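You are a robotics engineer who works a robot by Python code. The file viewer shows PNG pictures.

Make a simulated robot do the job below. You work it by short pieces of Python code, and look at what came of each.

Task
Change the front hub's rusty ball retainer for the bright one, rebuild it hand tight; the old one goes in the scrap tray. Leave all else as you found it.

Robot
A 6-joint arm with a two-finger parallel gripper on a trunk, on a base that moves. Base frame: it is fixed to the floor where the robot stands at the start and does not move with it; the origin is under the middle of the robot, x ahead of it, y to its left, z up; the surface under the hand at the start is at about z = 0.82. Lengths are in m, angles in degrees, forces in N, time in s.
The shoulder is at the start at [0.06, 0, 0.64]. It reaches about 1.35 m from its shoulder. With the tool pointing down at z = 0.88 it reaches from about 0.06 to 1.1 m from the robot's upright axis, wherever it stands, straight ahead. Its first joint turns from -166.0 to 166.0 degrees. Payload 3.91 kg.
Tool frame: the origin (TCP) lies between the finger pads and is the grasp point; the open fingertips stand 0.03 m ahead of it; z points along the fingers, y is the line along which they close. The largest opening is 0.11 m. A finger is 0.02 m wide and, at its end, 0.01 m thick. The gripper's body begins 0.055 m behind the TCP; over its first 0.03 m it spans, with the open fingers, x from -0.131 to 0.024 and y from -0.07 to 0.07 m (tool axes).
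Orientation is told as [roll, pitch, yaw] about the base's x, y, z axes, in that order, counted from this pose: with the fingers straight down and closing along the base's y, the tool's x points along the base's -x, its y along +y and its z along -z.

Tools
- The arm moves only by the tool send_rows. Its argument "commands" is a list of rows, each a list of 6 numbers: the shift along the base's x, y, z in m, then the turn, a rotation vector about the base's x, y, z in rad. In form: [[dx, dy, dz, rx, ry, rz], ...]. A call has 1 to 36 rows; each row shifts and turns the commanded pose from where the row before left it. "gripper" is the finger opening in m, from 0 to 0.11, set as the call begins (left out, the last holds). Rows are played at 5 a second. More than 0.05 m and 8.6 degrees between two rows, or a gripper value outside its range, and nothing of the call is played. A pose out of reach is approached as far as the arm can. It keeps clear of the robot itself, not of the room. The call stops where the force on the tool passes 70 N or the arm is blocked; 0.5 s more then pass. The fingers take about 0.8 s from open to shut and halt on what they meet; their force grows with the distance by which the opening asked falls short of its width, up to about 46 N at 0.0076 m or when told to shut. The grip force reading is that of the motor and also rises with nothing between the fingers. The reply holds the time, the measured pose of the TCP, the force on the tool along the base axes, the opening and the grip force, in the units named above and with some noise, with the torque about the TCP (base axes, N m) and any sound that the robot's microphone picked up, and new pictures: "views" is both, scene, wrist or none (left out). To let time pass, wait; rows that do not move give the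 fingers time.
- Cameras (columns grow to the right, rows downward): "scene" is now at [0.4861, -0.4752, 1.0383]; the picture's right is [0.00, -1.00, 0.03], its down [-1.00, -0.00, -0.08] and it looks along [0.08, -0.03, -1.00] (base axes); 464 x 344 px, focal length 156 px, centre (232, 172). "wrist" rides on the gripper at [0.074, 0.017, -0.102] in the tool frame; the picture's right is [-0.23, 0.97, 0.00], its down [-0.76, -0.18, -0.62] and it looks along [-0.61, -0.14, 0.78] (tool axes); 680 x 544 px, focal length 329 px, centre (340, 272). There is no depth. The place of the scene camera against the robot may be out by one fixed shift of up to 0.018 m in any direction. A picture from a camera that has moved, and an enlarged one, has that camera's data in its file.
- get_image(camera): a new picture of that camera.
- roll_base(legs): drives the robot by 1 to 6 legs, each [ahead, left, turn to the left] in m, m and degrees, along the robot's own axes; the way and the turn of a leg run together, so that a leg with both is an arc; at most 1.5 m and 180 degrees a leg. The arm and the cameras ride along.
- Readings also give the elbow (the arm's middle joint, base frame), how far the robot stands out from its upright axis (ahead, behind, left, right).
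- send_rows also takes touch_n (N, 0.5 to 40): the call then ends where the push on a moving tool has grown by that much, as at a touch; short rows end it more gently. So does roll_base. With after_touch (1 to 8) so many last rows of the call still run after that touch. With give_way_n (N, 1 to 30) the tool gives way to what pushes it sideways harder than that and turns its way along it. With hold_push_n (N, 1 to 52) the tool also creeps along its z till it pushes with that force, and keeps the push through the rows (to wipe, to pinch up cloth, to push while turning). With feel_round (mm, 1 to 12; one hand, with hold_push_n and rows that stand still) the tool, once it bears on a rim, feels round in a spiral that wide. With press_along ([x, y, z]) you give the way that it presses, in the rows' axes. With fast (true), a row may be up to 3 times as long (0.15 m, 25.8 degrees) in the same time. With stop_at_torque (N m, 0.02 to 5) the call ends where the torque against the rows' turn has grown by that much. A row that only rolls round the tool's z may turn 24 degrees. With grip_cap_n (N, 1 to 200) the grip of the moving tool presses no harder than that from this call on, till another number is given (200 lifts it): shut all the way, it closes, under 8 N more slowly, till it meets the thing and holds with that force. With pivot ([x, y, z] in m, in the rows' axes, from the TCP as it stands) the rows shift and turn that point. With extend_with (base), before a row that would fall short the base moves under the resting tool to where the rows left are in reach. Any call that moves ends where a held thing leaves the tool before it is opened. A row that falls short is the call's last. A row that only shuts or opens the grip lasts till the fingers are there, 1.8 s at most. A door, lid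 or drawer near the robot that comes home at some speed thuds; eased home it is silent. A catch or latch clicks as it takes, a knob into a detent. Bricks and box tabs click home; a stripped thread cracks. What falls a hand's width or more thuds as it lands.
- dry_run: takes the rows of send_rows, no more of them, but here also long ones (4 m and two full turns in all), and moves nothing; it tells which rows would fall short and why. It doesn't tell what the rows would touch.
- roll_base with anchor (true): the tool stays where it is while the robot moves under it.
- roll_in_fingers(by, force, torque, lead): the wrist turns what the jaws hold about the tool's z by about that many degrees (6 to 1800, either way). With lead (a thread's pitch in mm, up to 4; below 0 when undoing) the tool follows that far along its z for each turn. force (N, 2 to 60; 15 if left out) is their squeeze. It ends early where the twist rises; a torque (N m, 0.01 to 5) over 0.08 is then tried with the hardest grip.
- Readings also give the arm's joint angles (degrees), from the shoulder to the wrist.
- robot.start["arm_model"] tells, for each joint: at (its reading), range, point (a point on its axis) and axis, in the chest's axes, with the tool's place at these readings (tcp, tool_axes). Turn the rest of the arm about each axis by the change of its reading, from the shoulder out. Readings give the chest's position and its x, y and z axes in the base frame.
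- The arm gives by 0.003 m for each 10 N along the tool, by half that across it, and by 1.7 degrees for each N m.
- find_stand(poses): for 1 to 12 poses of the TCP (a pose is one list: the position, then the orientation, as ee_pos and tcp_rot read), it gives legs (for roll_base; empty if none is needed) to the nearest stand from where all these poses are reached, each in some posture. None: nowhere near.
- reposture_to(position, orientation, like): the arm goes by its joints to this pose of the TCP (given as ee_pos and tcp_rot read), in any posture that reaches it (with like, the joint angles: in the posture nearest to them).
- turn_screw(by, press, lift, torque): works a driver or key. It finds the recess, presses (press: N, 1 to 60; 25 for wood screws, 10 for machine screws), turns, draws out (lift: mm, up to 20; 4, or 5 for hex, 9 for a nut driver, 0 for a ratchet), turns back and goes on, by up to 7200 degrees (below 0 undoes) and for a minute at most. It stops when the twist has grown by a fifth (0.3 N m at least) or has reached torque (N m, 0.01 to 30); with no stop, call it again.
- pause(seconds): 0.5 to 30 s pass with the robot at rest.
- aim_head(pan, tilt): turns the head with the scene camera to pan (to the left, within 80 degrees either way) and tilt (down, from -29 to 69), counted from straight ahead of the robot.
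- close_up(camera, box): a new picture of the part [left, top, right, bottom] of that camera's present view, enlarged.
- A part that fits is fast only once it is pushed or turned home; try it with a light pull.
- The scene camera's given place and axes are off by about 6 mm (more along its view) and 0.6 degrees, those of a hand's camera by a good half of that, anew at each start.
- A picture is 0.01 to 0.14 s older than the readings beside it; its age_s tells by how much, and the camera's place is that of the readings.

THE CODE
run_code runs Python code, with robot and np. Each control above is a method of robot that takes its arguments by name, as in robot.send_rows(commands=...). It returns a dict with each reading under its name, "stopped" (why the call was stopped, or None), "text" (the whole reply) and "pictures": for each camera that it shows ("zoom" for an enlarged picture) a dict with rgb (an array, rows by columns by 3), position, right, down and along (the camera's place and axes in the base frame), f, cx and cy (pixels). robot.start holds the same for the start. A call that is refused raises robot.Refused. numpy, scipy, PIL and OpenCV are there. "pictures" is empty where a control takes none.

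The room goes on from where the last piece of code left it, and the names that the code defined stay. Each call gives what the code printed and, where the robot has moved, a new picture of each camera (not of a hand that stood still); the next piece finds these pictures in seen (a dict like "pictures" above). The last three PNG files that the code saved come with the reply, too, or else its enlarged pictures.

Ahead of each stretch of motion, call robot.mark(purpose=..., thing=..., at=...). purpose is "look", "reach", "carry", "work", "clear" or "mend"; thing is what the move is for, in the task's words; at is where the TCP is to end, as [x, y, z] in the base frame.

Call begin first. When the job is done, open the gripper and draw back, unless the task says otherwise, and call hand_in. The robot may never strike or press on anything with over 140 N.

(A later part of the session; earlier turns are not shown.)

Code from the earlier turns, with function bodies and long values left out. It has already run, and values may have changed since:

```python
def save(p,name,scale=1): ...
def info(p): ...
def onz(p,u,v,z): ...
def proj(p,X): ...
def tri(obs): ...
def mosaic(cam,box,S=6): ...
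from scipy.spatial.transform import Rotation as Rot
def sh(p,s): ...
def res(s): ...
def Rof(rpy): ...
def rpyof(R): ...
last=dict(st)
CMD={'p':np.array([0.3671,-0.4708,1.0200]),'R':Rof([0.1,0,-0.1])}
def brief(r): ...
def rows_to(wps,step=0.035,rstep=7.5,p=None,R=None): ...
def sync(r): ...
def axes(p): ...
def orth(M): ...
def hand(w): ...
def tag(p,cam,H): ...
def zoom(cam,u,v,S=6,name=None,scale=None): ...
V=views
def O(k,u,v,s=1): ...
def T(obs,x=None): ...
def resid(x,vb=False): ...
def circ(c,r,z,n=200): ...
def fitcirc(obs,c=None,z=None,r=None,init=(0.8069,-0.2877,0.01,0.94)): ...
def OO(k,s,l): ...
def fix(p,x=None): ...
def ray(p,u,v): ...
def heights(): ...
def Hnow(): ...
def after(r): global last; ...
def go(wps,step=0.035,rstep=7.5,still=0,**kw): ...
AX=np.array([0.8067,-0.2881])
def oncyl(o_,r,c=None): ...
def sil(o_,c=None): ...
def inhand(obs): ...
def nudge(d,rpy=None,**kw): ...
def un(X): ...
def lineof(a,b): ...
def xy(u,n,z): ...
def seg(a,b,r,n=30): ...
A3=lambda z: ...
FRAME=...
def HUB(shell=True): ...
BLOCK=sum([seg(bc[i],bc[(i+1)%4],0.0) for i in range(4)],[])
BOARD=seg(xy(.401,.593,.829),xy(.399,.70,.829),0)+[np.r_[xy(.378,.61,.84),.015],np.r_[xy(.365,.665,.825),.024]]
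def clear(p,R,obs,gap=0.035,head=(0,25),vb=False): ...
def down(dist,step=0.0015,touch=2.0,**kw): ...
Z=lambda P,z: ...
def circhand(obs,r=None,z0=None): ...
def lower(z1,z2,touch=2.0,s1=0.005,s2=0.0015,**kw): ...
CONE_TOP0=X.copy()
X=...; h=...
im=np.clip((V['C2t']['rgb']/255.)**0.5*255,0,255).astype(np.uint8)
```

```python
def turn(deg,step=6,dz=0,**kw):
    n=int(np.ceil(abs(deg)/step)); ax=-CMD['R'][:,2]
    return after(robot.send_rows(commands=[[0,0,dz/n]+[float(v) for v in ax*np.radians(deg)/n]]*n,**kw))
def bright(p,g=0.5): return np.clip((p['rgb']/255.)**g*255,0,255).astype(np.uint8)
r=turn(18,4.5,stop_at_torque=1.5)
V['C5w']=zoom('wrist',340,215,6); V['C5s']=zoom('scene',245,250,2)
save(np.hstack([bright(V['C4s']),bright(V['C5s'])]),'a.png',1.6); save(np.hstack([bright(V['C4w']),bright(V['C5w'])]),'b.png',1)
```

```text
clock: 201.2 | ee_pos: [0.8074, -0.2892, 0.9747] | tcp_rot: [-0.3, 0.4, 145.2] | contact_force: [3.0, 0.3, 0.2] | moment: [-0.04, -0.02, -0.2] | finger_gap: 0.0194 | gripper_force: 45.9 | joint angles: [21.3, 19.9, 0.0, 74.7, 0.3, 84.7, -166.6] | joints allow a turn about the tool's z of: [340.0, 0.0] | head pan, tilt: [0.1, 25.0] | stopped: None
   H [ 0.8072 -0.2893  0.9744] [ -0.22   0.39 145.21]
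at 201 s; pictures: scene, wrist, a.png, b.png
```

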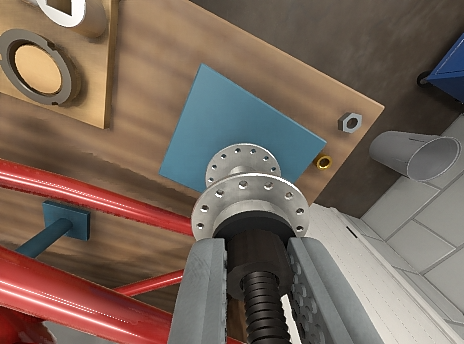

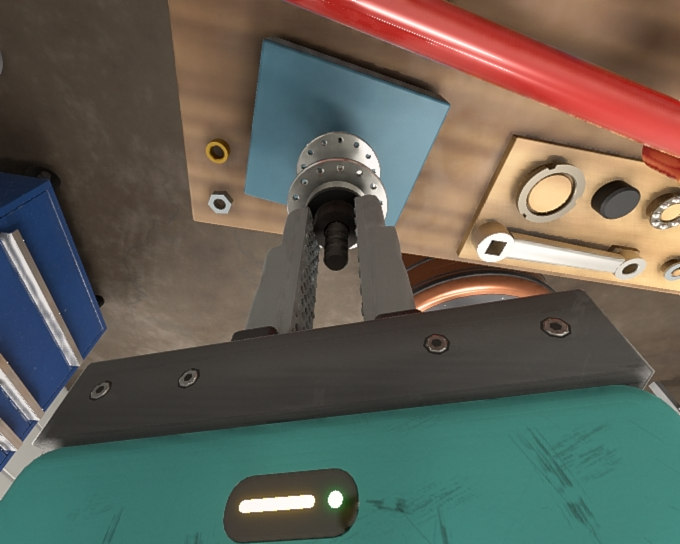

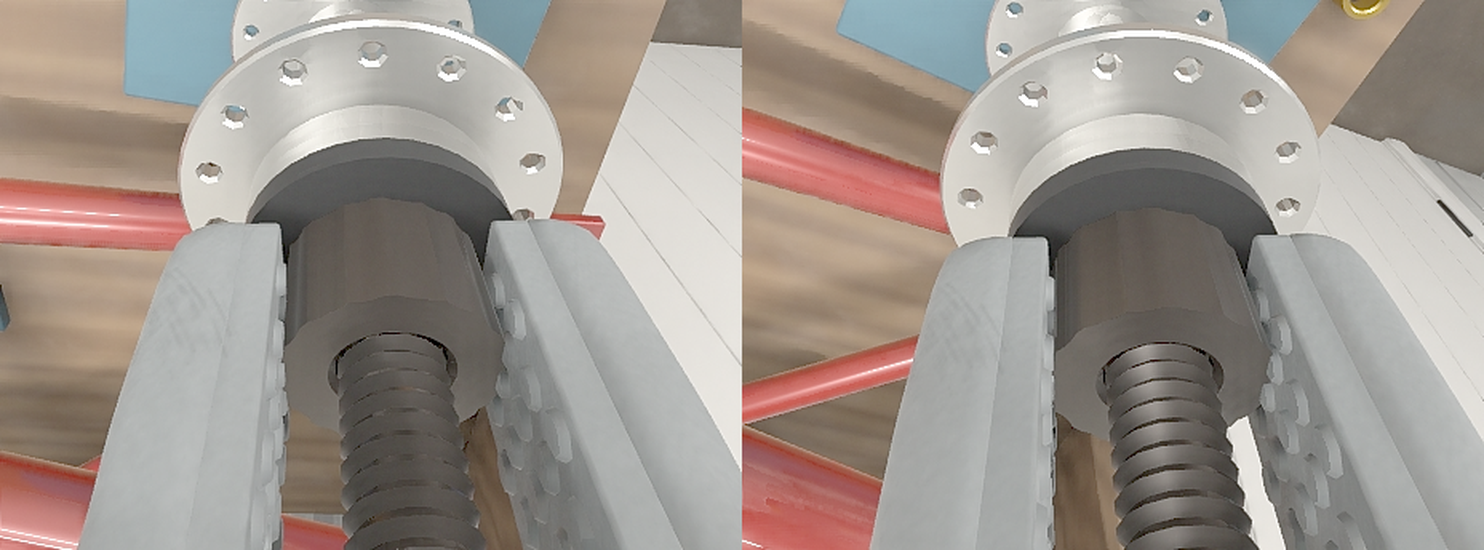

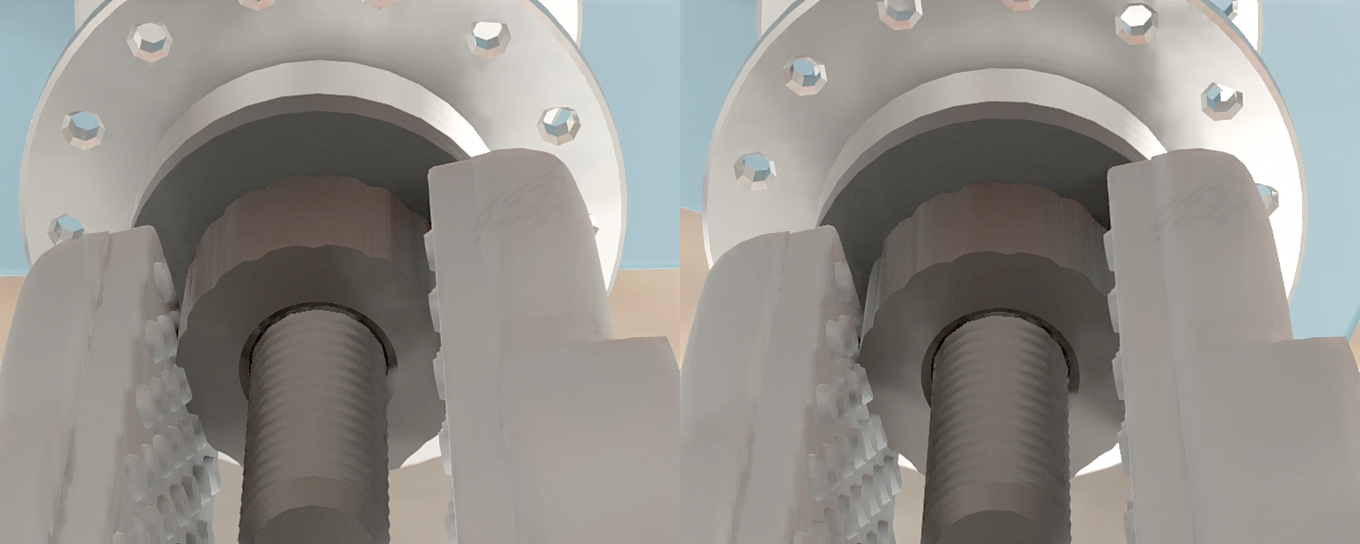

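```python
r=after(robot.roll_in_fingers(by=-720,force=50,torque=1.2,lead=-1.0))
V['C6w']=zoom('wrist',340,215,6); V['C6s']=zoom('scene',235,250,2)
save(bright(V['C6s']),'a.png',1.5); save(bright(V['C6w']),'b.png',1)
```

```text
clock: 239.1 | ee_pos: [0.8058, -0.2888, 0.9772] | tcp_rot: [0.4, -0.8, -34.3] | contact_force: [0.5, -0.1, -0.1] | mean force: [0.24, 0.15, -0.6] | moment: [0.0, 0.01, 0.06] | finger_gap: 0.0311 | gripper_force: 0.0 | joint angles: [21.3, 19.5, 0.0, 74.9, 0.2, 84.4, 13.1] | head pan, tilt: [0.1, 25.0] | fingers rolled: -720.0 | strokes: 6 | stopped: None
   H [ 0.8058 -0.2885  0.9771] [  0.36  -0.77 -34.36]
at 239 s; pictures: scene, wrist, a.png, b.png
```

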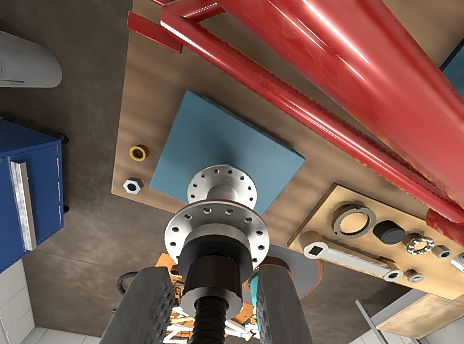

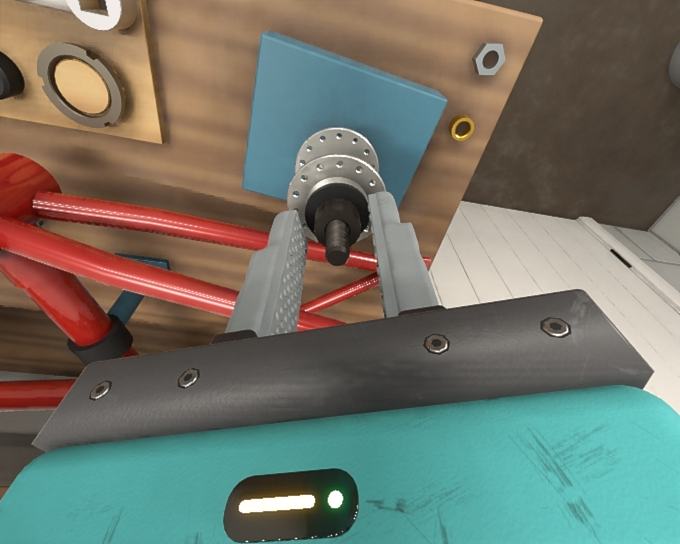

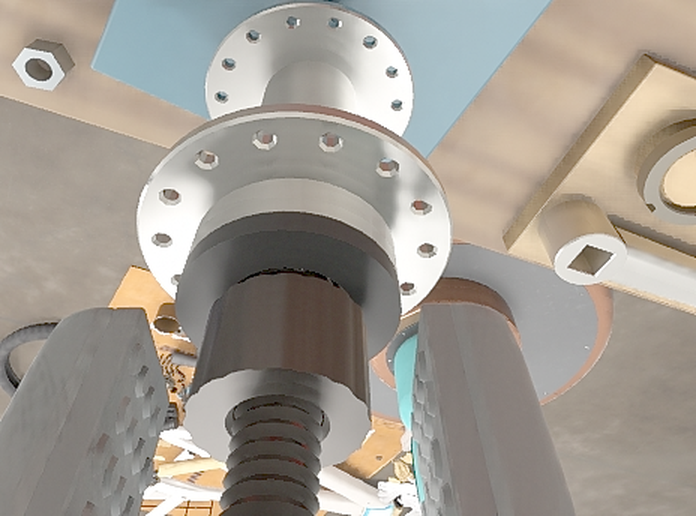

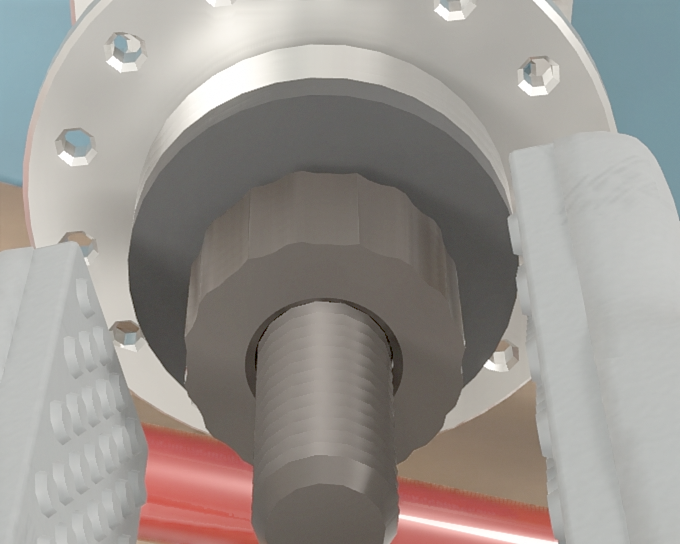

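```python
X,h=circhand(OO('C6w',1,[(246,365),(402,365),(324,298),(268,319),(380,319)])+OO('C6s',1.5,[(226,421),(330,421),(279,394)]))
r=after(robot.roll_in_fingers(by=-1260,force=40,torque=1.2,lead=-1.0))
V['C7w']=zoom('wrist',340,215,6); V['C7s']=zoom('scene',225,250,2)
save(bright(V['C7s']),'a.png',1.5); save(bright(V['C7w']),'b.png',1)
```

```text
world [ 0.8063 -0.2884  0.9554] hand [-0.0001  0.0002  0.0217] diam 0.0115 [-0.32  0.32  0.08 -0.23  0.24 -0.48  0.52 -0.13]
clock: 298.8 | ee_pos: [0.8054, -0.2902, 0.985] | tcp_rot: [-0.5, 0.9, 126.8] | contact_force: [0.3, 0.0, -0.4] | moment: [-0.01, 0.02, 0.01] | finger_gap: 0.0193 | gripper_force: 36.9 | joint angles: [21.2, 19.5, 0.0, 74.1, -0.1, 85.1, -148.0] | head pan, tilt: [0.1, 25.0] | fingers rolled: -1240.0 | strokes: 8 | stopped: it has come off its thread and is still held | stopped: it has come off its thread and is still held
   H [ 0.8063 -0.2895  0.9855] [ -0.32   0.92 126.75]
at 299 s; pictures: scene, wrist, a.png, b.png
```

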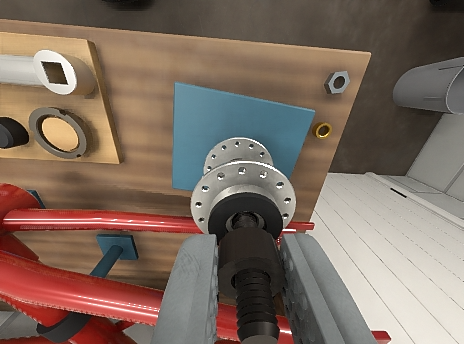

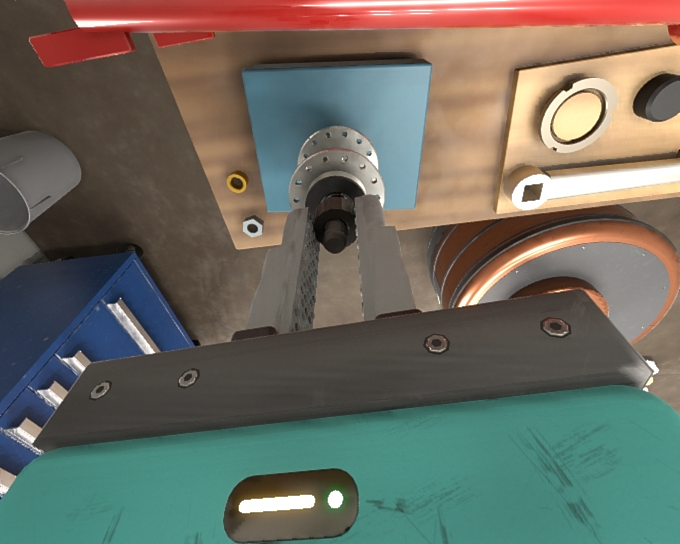

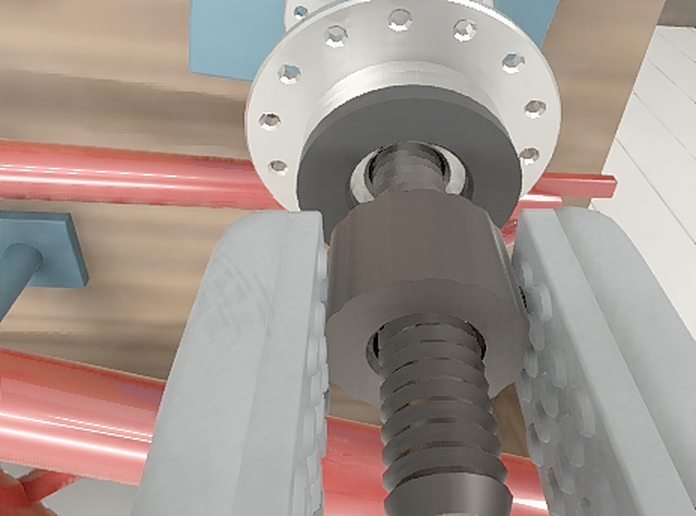

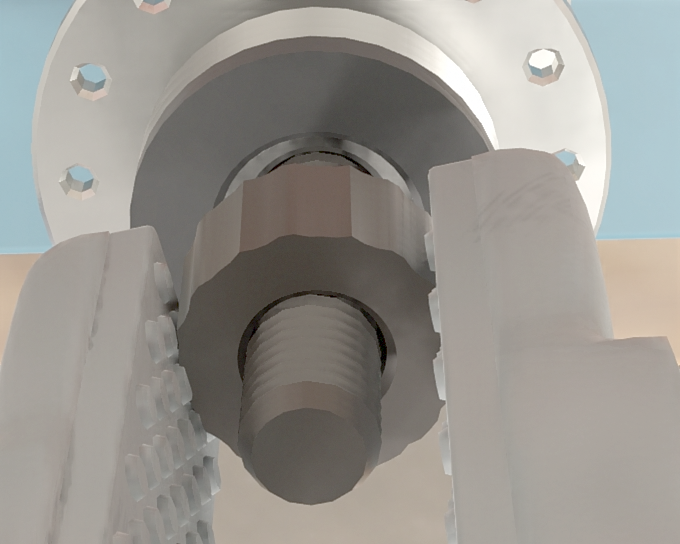

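```python
X,h=circhand(OO('C7w',1,[(238,358),(397,358),(317,290),(261,311),(374,311)])+OO('C7s',1.5,[(366,350),(487,350),(426,313)]))
PC=xy(.433,.613,0)
print([(y,clear(xy(.433,.613,.852),Rof([0,0,y]),FRAME+HUB()+BLOCK+BOARD,gap=.032,vb=True)) for y in (35,45,55)])
robot.mark(purpose='carry',thing="front hub's cone",at=list(Z(PC,0.853)))
p=CMD['p']+CMD['R']@np.array([0,-0.0003,0])
r=go([(Z(p,1.016),None,0.005),(Z(p,1.028),[0,0,120],0.014),(Z(PC,1.02),[0,0,52],0.03),(Z(PC,0.99),[0,0,45],0.03),(Z(PC,0.905),None,0.028)])
if not r['stopped']: r=lower(0.861,0.848)
V['C8w']=zoom('wrist',340,215,4); V['C8s']=zoom('scene',215,250,2); save(bright(V['C8s']),'a.png',1.5); save(bright(V['C8w']),'b.png',1)
```

```text
world [ 0.8065 -0.289   0.9624] hand [-0.0006 -0.0004  0.0231] diam 0.0121 [-0.44  0.17  0.19 -0.19  0.31 -0.53  0.45  0.06]
[(35, {'fing': np.float64(0.02), 'rail': np.float64(0.039), 'body': np.float64(0.024), 'cam': np.float64(0.085), 'head': np.float64(0.02)}), (45, {'fing': np.float64(0.016), 'rail': np.float64(0.028), 'body': np.float64(0.012), 'cam': np.float64(0.085), 'head': np.float64(0.025)}), (55, {'fing': np.float64(0.011), 'rail': np.float64(0.018), 'body': np.float64(0.006), 'cam': np.float64(0.077), 'head': np.float64(0.031)})]
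clock: 303.9 | ee_pos: [0.6919, -0.2832, 0.9046] | tcp_rot: [0.0, 0.0, 45.4] | contact_force: [-0.1, -0.9, -0.7] | moment: [0.0, 0.04, -0.02] | finger_gap: 0.0193 | gripper_force: 36.8 | joint angles: [24.1, 10.1, 0.0, 95.5, 0.0, 74.1, -69.5] | joints allow a turn about the tool's z of: [240.0, -100.0] | head pan, tilt: [0.1, 25.0] | stopped: None
   H [ 0.6927 -0.2816  0.9036] [ 0.    0.02 45.45]
clock: 307.6 | ee_pos: [0.6929, -0.2834, 0.8559] | tcp_rot: [0.1, 0.0, 45.4] | contact_force: [-0.3, -0.2, -0.1] | moment: [0.0, -0.01, 0.0] | finger_gap: 0.0193 | gripper_force: 36.8 | joint angles: [24.1, 11.2, 0.0, 99.3, 0.0, 69.2, -69.5] | joints allow a turn about the tool's z of: [240.0, -100.0] | head pan, tilt: [0.1, 25.0] | stopped in row 16: the force on the tool changed by as much as was asked; the commanded pose now lies on the row's line, as far along as the tool got | stopped: stopped in row 16: the force on the tool changed by as much as was asked; the commanded pose now lies on the row's line, as far along as the tool got
   H [ 0.6945 -0.2811  0.8546] [-0.01  0.05 45.43]
at 308 s; pictures: scene, wrist, a.png, b.png
```

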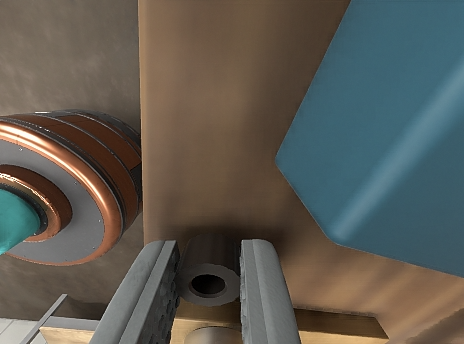

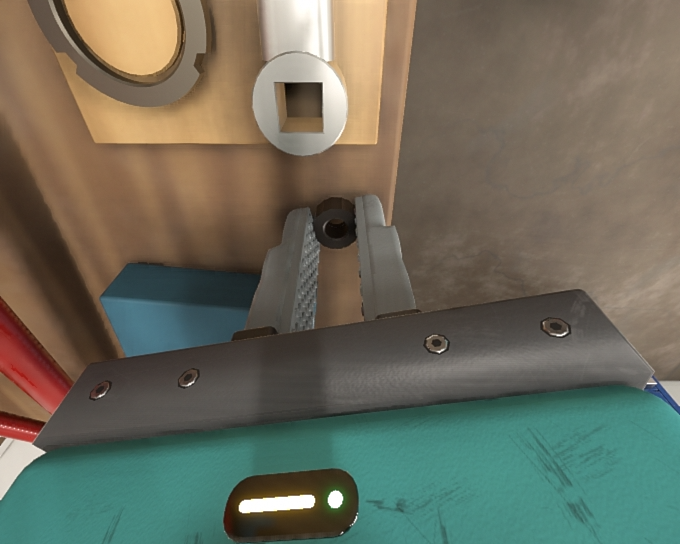

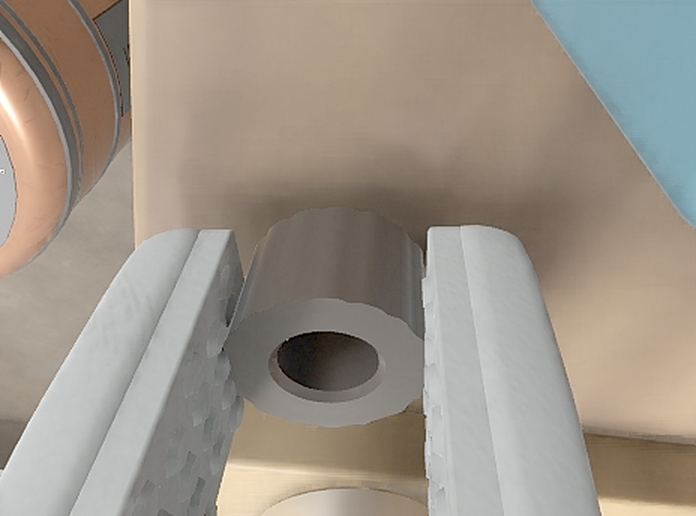

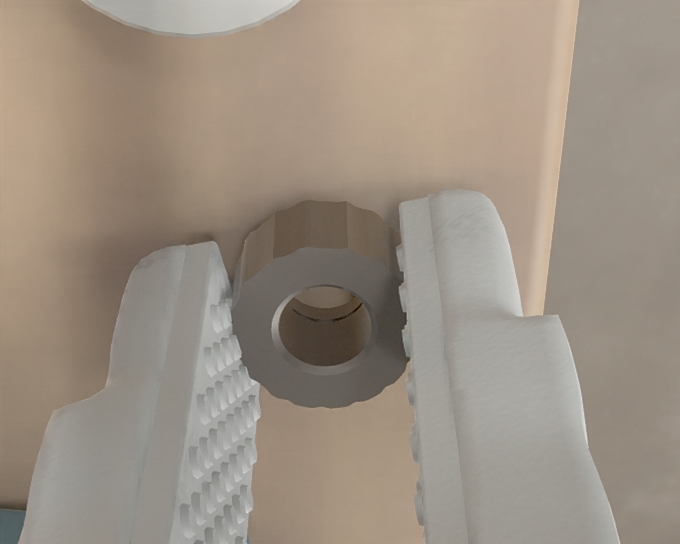

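```python
CONE=(CMD['p'].copy()+np.array(last['ee_pos']))/2
for n_ in (.662,.67):
    print([(y,round(clear(xy(.432,n_,.906),Rof([0,0,y]),FRAME+HUB(False)+BLOCK+BOARD,gap=.042),3)) for y in range(20,140,10)])
robot.mark(purpose='clear',thing="front hub's cone",at=list(Z(CONE,1.01)))
r=go([],still=1,gripper=0.042)
robot.mark(purpose='reach',thing="front hub's shell",at=list(Z(AX,0.964)))
r=go([(Z(CONE,0.87),None,0.015),(Z(CONE,1.005),None,0.035),(Z(CONE*0.85+Z(AX,0)*0.15,1.024),[0,0,52],0.035),(Z(AX,1.022),[0,0,82],0.03),(Z(AX,0.9645),[0,0,90],0.012)])
V['H1w']=zoom('wrist',340,215,5); V['H1s']=zoom('scene',232,240,2); save(bright(V['H1s']),'a.png',1.5); save(bright(V['H1w']),'b.png',1)
```

```text
[(20, np.float64(-0.014)), (30, np.float64(-0.011)), (40, np.float64(0.001)), (50, np.float64(0.005)), (60, np.float64(0.007)), (70, np.float64(0.01)), (80, np.float64(0.016)), (90, np.float64(0.015)), (100, np.float64(0.016)), (110, np.float64(0.018)), (120, np.float64(0.018)), (130, np.float64(0.015))]
[(20, np.float64(-0.011)), (30, np.float64(-0.015)), (40, np.float64(-0.006)), (50, np.float64(0.0)), (60, np.float64(0.001)), (70, np.float64(0.004)), (80, np.float64(0.01)), (90, np.float64(0.014)), (100, np.float64(0.013)), (110, np.float64(0.016)), (120, np.float64(0.017)), (130, np.float64(0.015))]
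clock: 308.2 | ee_pos: [0.6931, -0.2835, 0.8554] | tcp_rot: [0.1, 0.0, 45.4] | contact_force: [-0.2, -0.1, 0.1] | mean force: [-0.11, 0.09, 0.35] | moment: [0.01, -0.05, 0.02] | finger_gap: 0.0424 | gripper_force: 0.1 | joint angles: [24.1, 11.3, 0.0, 99.3, 0.0, 69.3, -69.5] | joints allow a turn about the tool's z of: [240.0, -100.0] | head pan, tilt: [0.1, 25.0] | stopped: None
   H [ 0.6946 -0.2814  0.8542] [ 0.07  0.06 45.42]
clock: 312.2 | ee_pos: [0.8051, -0.2903, 0.9664] | tcp_rot: [-0.1, -0.4, 89.8] | contact_force: [0.5, -0.1, -0.2] | moment: [0.04, -0.03, 0.02] | finger_gap: 0.0424 | gripper_force: 0.1 | joint angles: [21.4, 19.8, 0.0, 75.7, 0.4, 84.1, -111.1] | joints allow a turn about the tool's z of: [280.0, -60.0] | head pan, tilt: [0.1, 25.0] | stopped: None
   H [ 0.8057 -0.2884  0.9656] [-0.17 -0.33 89.65]
at 312 s; pictures: scene, wrist, a.png, b.png
```

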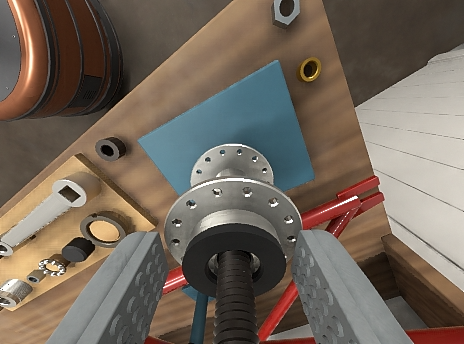

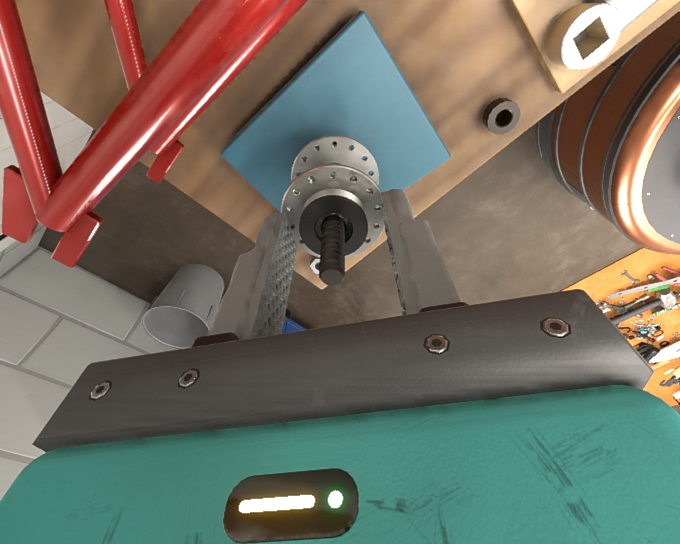

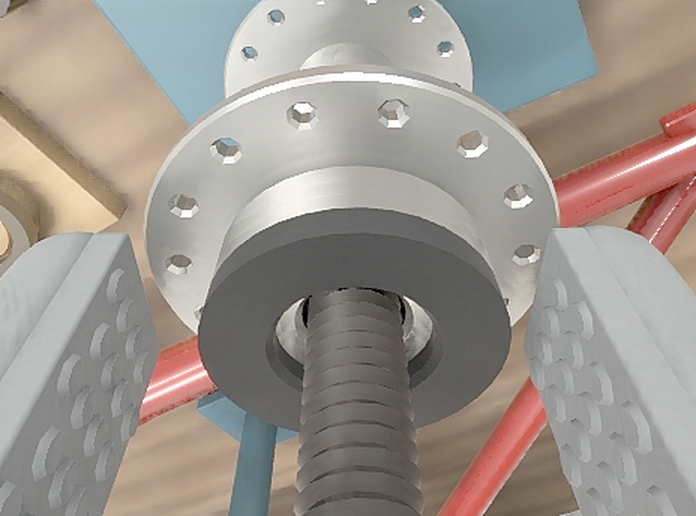

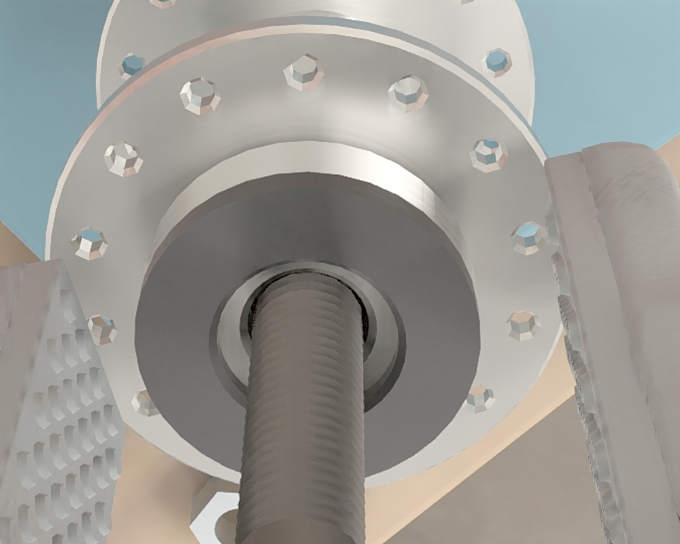

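```python
X,h=circhand(OO('H1w',1,[(135,335),(480,335),(307,187),(400,462),(215,461)])+OO('H1s',1.5,[(198,335),(512,335),(357,232),(260,418),(450,414)]))
assert np.abs(h[:2]).max()<0.003 and 0.019<h[2]<0.027
r=go([(CMD['p']+CMD['R']@np.r_[h[:2],h[2]-0.0212],[0,0,90])])
r=go([],still=2,gripper=0.0,grip_cap_n=28)
V['H2w']=zoom('wrist',340,215,5); V['H2s']=zoom('scene',232,240,2)
SH0=(CMD['p'].copy()+np.array(last['ee_pos']))/2
PH=xy(.432,.665,0)
robot.mark(purpose='carry',thing="front hub's shell",at=list(Z(PH,0.908)))
r=go([(CMD['p']+[0,0,0.01],None,0.0025),(CMD['p']+[0,0,0.118],None,0.005)],touch_n=10)
V['H3w']=zoom('wrist',340,170,3); V['H3s']=zoom('scene',232,180,2); save(bright(V['H3s']),'a.png',1.5); save(bright(V['H3w']),'b.png',1)
```

```text
world [ 0.8068 -0.288   0.9422] hand [-0.0002 -0.0009  0.0234] diam 0.0309 [ 0.2  -0.35 -0.02 -0.19  0.29  0.27 -0.22  0.03  0.24 -0.26]
clock: 312.8 | ee_pos: [0.8063, -0.2908, 0.963] | tcp_rot: [-0.1, 0.1, 90.2] | contact_force: [-0.2, -0.1, 0.0] | moment: [0.03, 0.01, -0.01] | finger_gap: 0.0424 | gripper_force: 0.1 | joint angles: [21.2, 19.9, 0.0, 75.8, -0.1, 83.9, -111.4] | joints allow a turn about the tool's z of: [280.0, -60.0] | head pan, tilt: [0.1, 25.0] | stopped: None
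   H [ 0.8064 -0.2885  0.9643] [-0.02  0.06 90.14]
clock: 314.0 | ee_pos: [0.8064, -0.2906, 0.9631] | tcp_rot: [0.0, 0.0, 90.2] | contact_force: [0.8, -0.6, 2.0] | mean force: [0.29, -0.25, 0.7] | moment: [-0.02, -0.03, 0.01] | finger_gap: 0.0305 | gripper_force: 25.5 | joint angles: [21.2, 20.0, 0.0, 75.7, 0.0, 84.0, -111.4] | joints allow a turn about the tool's z of: [280.0, -60.0] | head pan, tilt: [0.1, 25.0] | stopped: None
   H [ 0.8064 -0.2883  0.9644] [ 0.06 -0.03 90.14]
clock: 319.8 | ee_pos: [0.8066, -0.2901, 1.0807] | tcp_rot: [0.0, 0.0, 90.2] | contact_force: [0.1, -0.4, -1.1] | moment: [0.01, 0.0, -0.02] | finger_gap: 0.0305 | gripper_force: 25.4 | joint angles: [21.3, 21.2, 0.0, 61.6, 0.0, 96.9, -111.5] | joints allow a turn about the tool's z of: [280.0, -60.0] | head pan, tilt: [0.1, 25.0] | stopped: None
   H [ 0.8055 -0.2881  1.081 ] [-0.09  0.05 90.18]
at 320 s; pictures: scene, wrist, a.png, b.png
```

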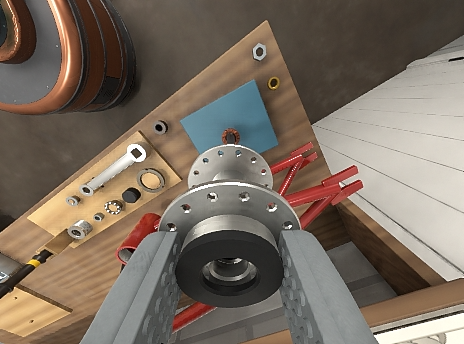

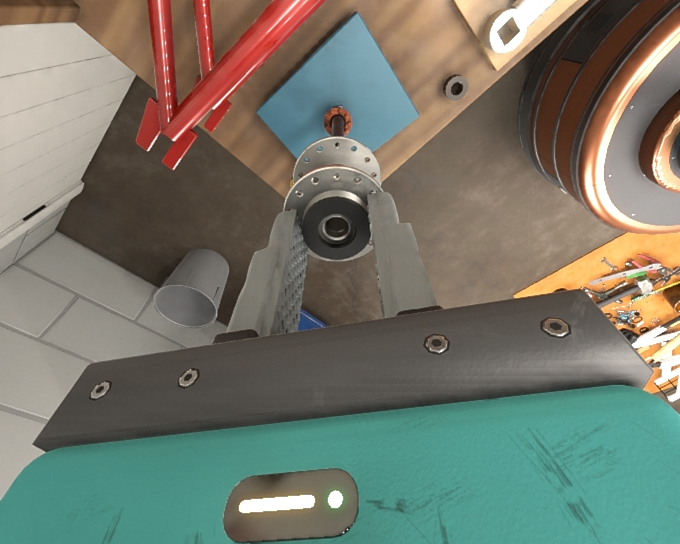

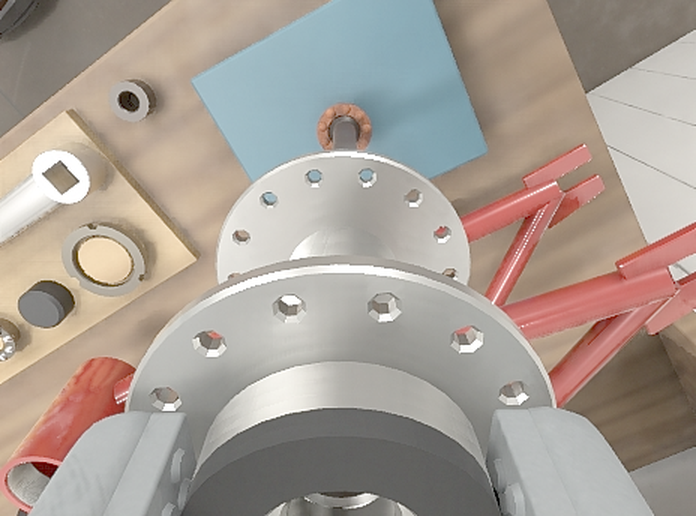

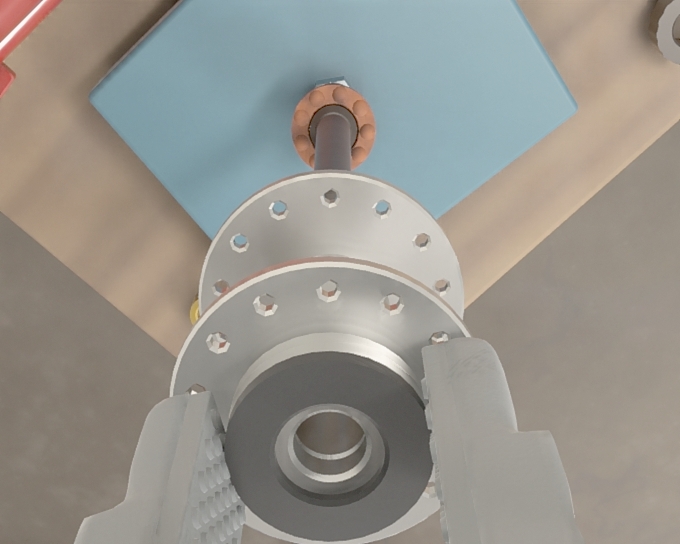

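```python
print(fitcirc(OO('H3w',1,[(291,130),(376,130),(333,85),(303,98),(364,98)])+OO('H3s',1.5,[(317,130),(373,130),(345,103)]),init=(*AX,0.013,0.875)))
r=go([(Z(PH,1.075),[0,0,90],0.03),(Z(PH,0.955),None,0.028)])
if not r['stopped']: r=lower(0.915,0.898)
V['H4w']=zoom('wrist',340,190,3); V['H4s']=zoom('scene',232,200,2); save(bright(V['H4w']),'b.png',1)
```

```text
(array([ 0.807 , -0.2876]), np.float64(0.0244), np.float64(0.8837), array([ 0.07, -0.16, -0.09,  0.1 ,  0.01,  0.16, -0.13,  0.04]))
clock: 322.2 | ee_pos: [0.7215, -0.3288, 0.955] | tcp_rot: [0.0, 0.0, 90.2] | contact_force: [-0.7, -0.3, -1.7] | moment: [-0.02, 0.01, 0.0] | finger_gap: 0.0305 | gripper_force: 26.0 | joint angles: [26.5, 13.8, 0.0, 85.2, 0.0, 80.7, -116.6] | joints allow a turn about the tool's z of: [280.0, -50.0] | head pan, tilt: [0.1, 25.0] | stopped: None
   H [ 0.7217 -0.3282  0.9543] [-0.02 -0.01 90.25]
clock: 326.0 | ee_pos: [0.7237, -0.3283, 0.9077] | tcp_rot: [0.0, 0.0, 90.2] | contact_force: [-0.3, -0.5, -0.8] | moment: [-0.02, 0.0, 0.02] | finger_gap: 0.0305 | gripper_force: 25.7 | joint angles: [26.5, 14.5, 0.0, 89.4, 0.0, 75.8, -116.6] | joints allow a turn about the tool's z of: [280.0, -50.0] | head pan, tilt: [0.1, 25.0] | stopped in row 17: the force on the tool changed by as much as was asked; the commanded pose now lies on the row's line, as far along as the tool got | stopped: stopped in row 17: the force on the tool changed by as much as was asked; the commanded pose now lies on the row's line, as far along as the tool got
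   H [ 0.7232 -0.3287  0.9059] [ 0.01  0.04 90.19]
at 326 s; pictures: scene, wrist, b.png
```

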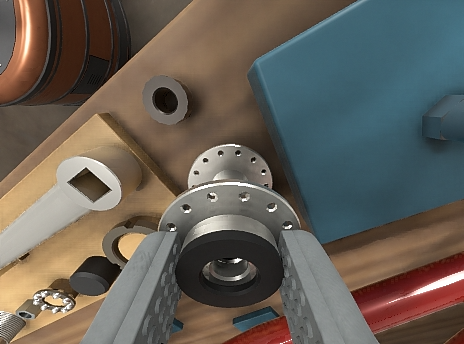

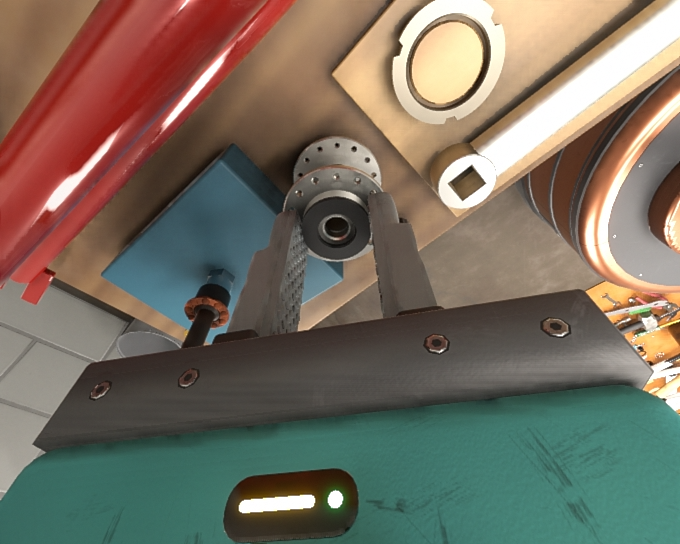

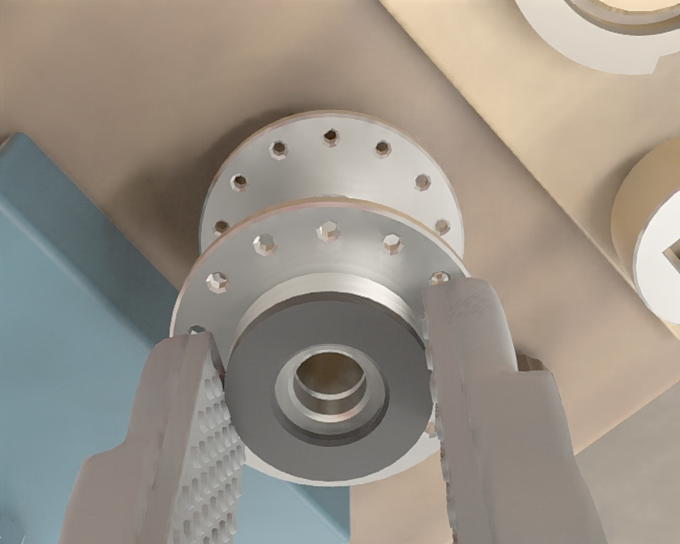

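```python
SHELL=(CMD['p'].copy()+np.array(last['ee_pos']))/2
V['R0w']=zoom('wrist',210,300,6); save(bright(V['R0w'],0.7),'a.png',2)
```

```text
at 326 s; pictures: a.png
```

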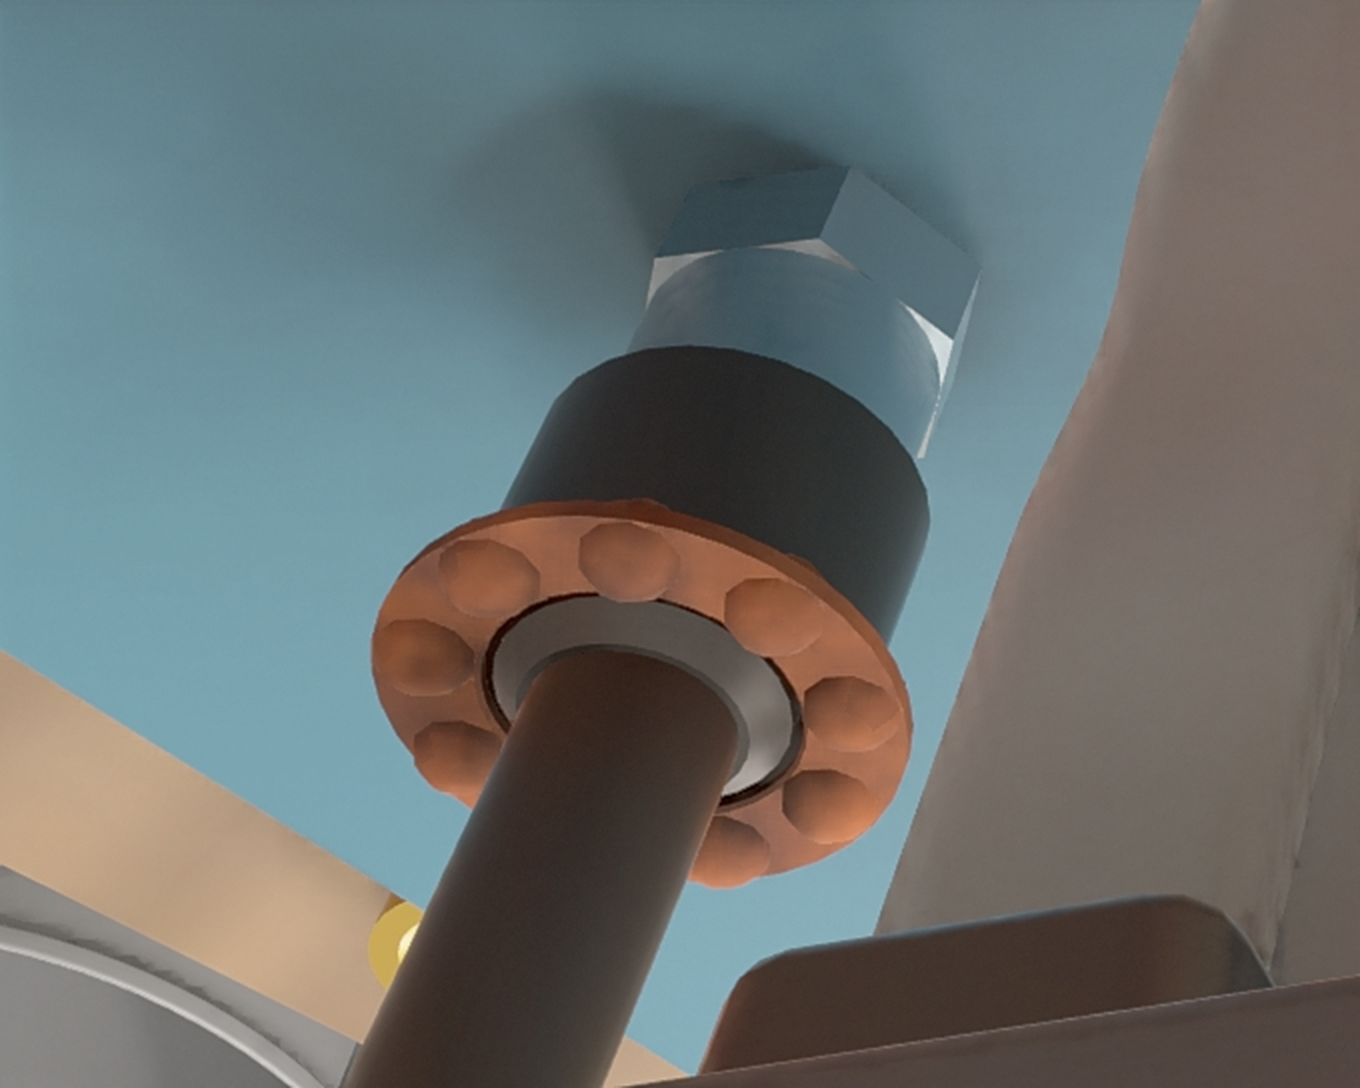

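```python
ob=OO('R0w',2,[(372,660),(400,580),(560,515),(700,535),(850,640),(908,740),(860,835),(400,735)])
print(fitcirc(ob+OO('H3w',1,[(291,130),(376,130),(333,85),(303,98),(364,98)])+OO('H3s',1.5,[(317,130),(373,130),(345,103)]),init=(*AX,0.013,0.875)))
print(fitcirc(ob,c=AX,init=(*AX,0.013,0.875)))
print('inner',fitcirc(OO('R0w',2,[(482,675),(600,593),(720,622),(805,720),(750,800)]),c=AX,init=(*AX,0.007,0.875)))
print('cone',sil(O('R0w',530,455,2)),sil(O('R0w',915,570,2)))
SH=[np.r_[x,0.002] for z in (.874,.833) for x in circ(SHELL,.024,z,24)]+[np.r_[x,0.002] for x in circ(SHELL,.014,.884,16)]
def tilted(P,yaw,tilt,dz=0.024):
    R=Rof([0,-tilt,yaw]); return np.array(P)-R[:,2]*dz,R
for yaw in (10,20,33,45,60,90,110,123):
  for tilt in (25,30):
    p,R=tilted(A3(0.881),yaw,tilt); print(yaw,tilt,{k:float(v) for k,v in clear(p,R,FRAME+SH+BLOCK,gap=.036,head=(0,5),vb=True).items()})
for tilt in (20,25,30,35):
  for ht in (25,10,0,-10):
    p,R=tilted(A3(0.881),33,tilt); print(tilt,ht,{k:float(v) for k,v in clear(p,R,seg(A3(.9),A3(.971),.006),gap=.036,head=(0,ht),vb=True).items()})
```

```text
(array([ 0.8073, -0.2878]), np.float64(0.0242), np.float64(0.8793), array([ 0.35,  0.4 ,  0.54,  0.48, -0.46, -0.04, -0.24,  0.2 ,  0.11,
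        0.43, -1.08, -0.69, -0.38,  0.79, -0.07, -0.34]))
(array([ 0.8067, -0.2881]), np.float64(0.0245), np.float64(0.8798), array([ 0.42,  0.47,  0.5 ,  0.32, -0.8 , -0.46, -0.67,  0.22]))
inner (array([ 0.8067, -0.2881]), np.float64(0.0146), np.float64(0.8795), array([ 0.53,  0.23, -0.1 , -0.36, -0.3 ]))
cone (np.float64(0.01), np.float64(0.8679)) (np.float64(0.0088), np.float64(0.8663))
10 25 {'fing': 0.027, 'rail': 0.01, 'body': 0.023, 'cam': 0.069, 'head': 0.033}
10 30 {'fing': 0.027, 'rail': 0.011, 'body': 0.022, 'cam': 0.062, 'head': 0.037}
20 25 {'fing': 0.027, 'rail': 0.004, 'body': 0.009, 'cam': 0.064, 'head': 0.045}
20 30 {'fing': 0.027, 'rail': 0.004, 'body': 0.007, 'cam': 0.055, 'head': 0.047}
33 25 {'fing': 0.026, 'rail': -0.006, 'body': -0.002, 'cam': 0.05, 'head': 0.061}
33 30 {'fing': 0.026, 'rail': -0.007, 'body': -0.008, 'cam': 0.047, 'head': 0.061}
45 25 {'fing': 0.023, 'rail': -0.012, 'body': -0.001, 'cam': 0.024, 'head': 0.075}
45 30 {'fing': 0.022, 'rail': -0.012, 'body': -0.009, 'cam': 0.019, 'head': 0.073}
60 25 {'fing': 0.018, 'rail': -0.012, 'body': -0.002, 'cam': -0.004, 'head': 0.091}
60 30 {'fing': 0.015, 'rail': -0.012, 'body': -0.008, 'cam': -0.012, 'head': 0.087}
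90 25 {'fing': 0.017, 'rail': -0.011, 'body': -0.002, 'cam': -0.004, 'head': 0.099}
90 30 {'fing': 0.013, 'rail': -0.012, 'body': -0.009, 'cam': -0.003, 'head': 0.104}
110 25 {'fing': 0.025, 'rail': 0.005, 'body': -0.002, 'cam': 0.01, 'head': 0.1}
110 30 {'fing': 0.02, 'rail': -0.003, 'body': -0.009, 'cam': 0.011, 'head': 0.105}
123 25 {'fing': 0.023, 'rail': 0.002, 'body': -0.002, 'cam': 0.012, 'head': 0.1}
123 30 {'fing': 0.018, 'rail': -0.006, 'body': -0.009, 'cam': 0.013, 'head': 0.104}
20 25 {'fing': -0.006, 'rail': -0.002, 'body': 0.015, 'cam': 0.072, 'head': 0.014}
20 10 {'fing': -0.006, 'rail': -0.002, 'body': 0.015, 'cam': 0.072, 'head': 0.038}
20 0 {'fing': -0.006, 'rail': -0.002, 'body': 0.015, 'cam': 0.072, 'head': 0.051}
20 -10 {'fing': -0.006, 'rail': -0.002, 'body': 0.015, 'cam': 0.072, 'head': 0.062}
25 25 {'fing': -0.006, 'rail': 0.006, 'body': 0.018, 'cam': 0.079, 'head': 0.007}
25 10 {'fing': -0.006, 'rail': 0.006, 'body': 0.018, 'cam': 0.079, 'head': 0.03}
25 0 {'fing': -0.006, 'rail': 0.006, 'body': 0.018, 'cam': 0.079, 'head': 0.044}
25 -10 {'fing': -0.006, 'rail': 0.006, 'body': 0.018, 'cam': 0.079, 'head': 0.055}
30 25 {'fing': -0.006, 'rail': 0.013, 'body': 0.022, 'cam': 0.086, 'head': -0.001}
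30 10 {'fing': -0.006, 'rail': 0.013, 'body': 0.022, 'cam': 0.086, 'head': 0.023}
30 0 {'fing': -0.006, 'rail': 0.013, 'body': 0.022, 'cam': 0.086, 'head': 0.037}
30 -10 {'fing': -0.006, 'rail': 0.013, 'body': 0.022, 'cam': 0.086, 'head': 0.049}
35 25 {'fing': -0.006, 'rail': 0.02, 'body': 0.028, 'cam': 0.094, 'head': -0.009}
35 10 {'fing': -0.006, 'rail': 0.02, 'body': 0.028, 'cam': 0.094, 'head': 0.016}
35 0 {'fing': -0.006, 'rail': 0.02, 'body': 0.028, 'cam': 0.094, 'head': 0.03}
35 -10 {'fing': -0.006, 'rail': 0.02, 'body': 0.028, 'cam': 0.094, 'head': 0.043}
at 326 s; pictures: none, as the robot has not moved
```

```python
for yaw in (-50,-35,-25,-15,-5,5):
    p,R=tilted(A3(0.879),yaw,28); print(yaw,{k:float(v) for k,v in clear(p,R,FRAME+SH+BLOCK,gap=.036,head=(0,12),vb=True).items()})
print({k:float(v) for k,v in clear(p,R,seg(A3(.9),A3(.971),.006),gap=.036,head=(0,12),vb=True).items()})
pg_,Rg=tilted(A3(0.879),-12,28)
wps=[(Z(SHELL,0.925),None,0.018),(Z(SHELL,1.0),None,0.035),(Z(SHELL*0.9+Z(AX,0)*0.1,1.03),[0,-3,78],0.035),(Z(pg_,1.025),Rg,0.03),(Z(pg_,0.93),None,0.02)]
rows,_,_=rows_to(wps,rstep=8); print(len(rows),robot.dry_run(commands=rows)['text'],pg_)
def trace(rows,obs,**kw):
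    p=CMD['p'].copy();R=CMD['R'].copy();o=[]
    for r_ in rows:
        p=p+r_[:3];R=Rot.from_rotvec(r_[3:]).as_matrix()@R;o.append(round(clear(p,R,obs,**kw)*1e3))
    return o
print(trace(rows,FRAME,head=(0,12))); print(trace(rows,seg(A3(.9),A3(.971),.006),head=(0,12)))
D0=V['D0']
for n,obs in dict(a=[O('RBz',238,352,2),O('D0',673,519,2)],b=[O('RBz',425,478,2),O('D0',727,613,2)],c=[O('RBz',312,631,2),O('D0',640,646,2)],d=[O('RBz',78,548,2),O('D0',584,567,2)]).items(): X,e=T(obs); print('tray',n,X,un(X),e)
X,e=T([O('pegs',409,640,1.3),O('RBz',274,193.5),O('D0',804,588,2)]); print('peg1',X,e)
X,e=T([O('pegs',70,808,1.3),O('RBz',214.5,203.5),O('D0',734,568,2)]); print('c2',X,e)
print([onz(fix(V['pegs']),840/1.3,721/1.3,z) for z in (0.835,0.84,0.845)],T([O('pegs',840,721,1.3),O('RBz',342.7,262.5)]))
```

```text
-50 {'fing': 0.03, 'rail': 0.058, 'body': 0.076, 'cam': 0.115, 'head': 0.001}
-35 {'fing': 0.03, 'rail': 0.051, 'body': 0.06, 'cam': 0.11, 'head': 0.006}
-25 {'fing': 0.03, 'rail': 0.039, 'body': 0.051, 'cam': 0.099, 'head': 0.011}
-15 {'fing': 0.028, 'rail': 0.029, 'body': 0.044, 'cam': 0.088, 'head': 0.017}
-5 {'fing': 0.026, 'rail': 0.02, 'body': 0.037, 'cam': 0.077, 'head': 0.024}
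5 {'fing': 0.025, 'rail': 0.013, 'body': 0.027, 'cam': 0.067, 'head': 0.033}
{'fing': -0.006, 'rail': 0.01, 'body': 0.019, 'cam': 0.083, 'head': 0.022}
24 every row is in reach [ 0.7957 -0.2858  0.9002]
[25, 31, 45, 45, 48, 53, 61, 60, 59, 58, 57, 57, 57, 57, 57, 58, 59, 60, 60, 47, 38, 36, 40, 34]
[15, 17, 34, 51, 51, 49, 52, 49, 46, 45, 43, 39, 35, 31, 28, 25, 23, 20, 17, 0, -6, -6, -6, -6]
tray a [ 0.2652 -0.628   0.8409] [-0.115  0.671  0.841] [0.00043095008454218286, 0.0004309500845422366]
tray b [ 0.1906 -0.6751  0.8507] [-0.203  0.671  0.851] [0.0011791406613925867, 0.001179140661392686]
tray c [ 0.1448 -0.6196  0.8441] [-0.211  0.6    0.844] [0.00012864878420422503, 0.00012864878420430802]
tray d [ 0.2287 -0.5668  0.8453] [-0.112  0.6    0.845] [0.0005952443555174211, 0.0005952443555174465]
peg1 [ 0.1806 -0.7599  0.8269] [0.00028283599646818807, 0.00016664032473103974, 0.00013944953164322742]
c2 [ 0.2021 -0.6971  0.8267] [0.0002503974660383812, 0.0003814820674965407, 0.0005233361527322298]
[array([ 0.0285, -0.8607,  0.835 ]), array([ 0.0353, -0.856 ,  0.84  ]), array([ 0.042 , -0.8514,  0.845 ])] (array([ 0.0312, -0.8589,  0.837 ]), [1.840284025385274e-05, 1.840284025403439e-05])
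at 326 s; pictures: scene, wrist
```

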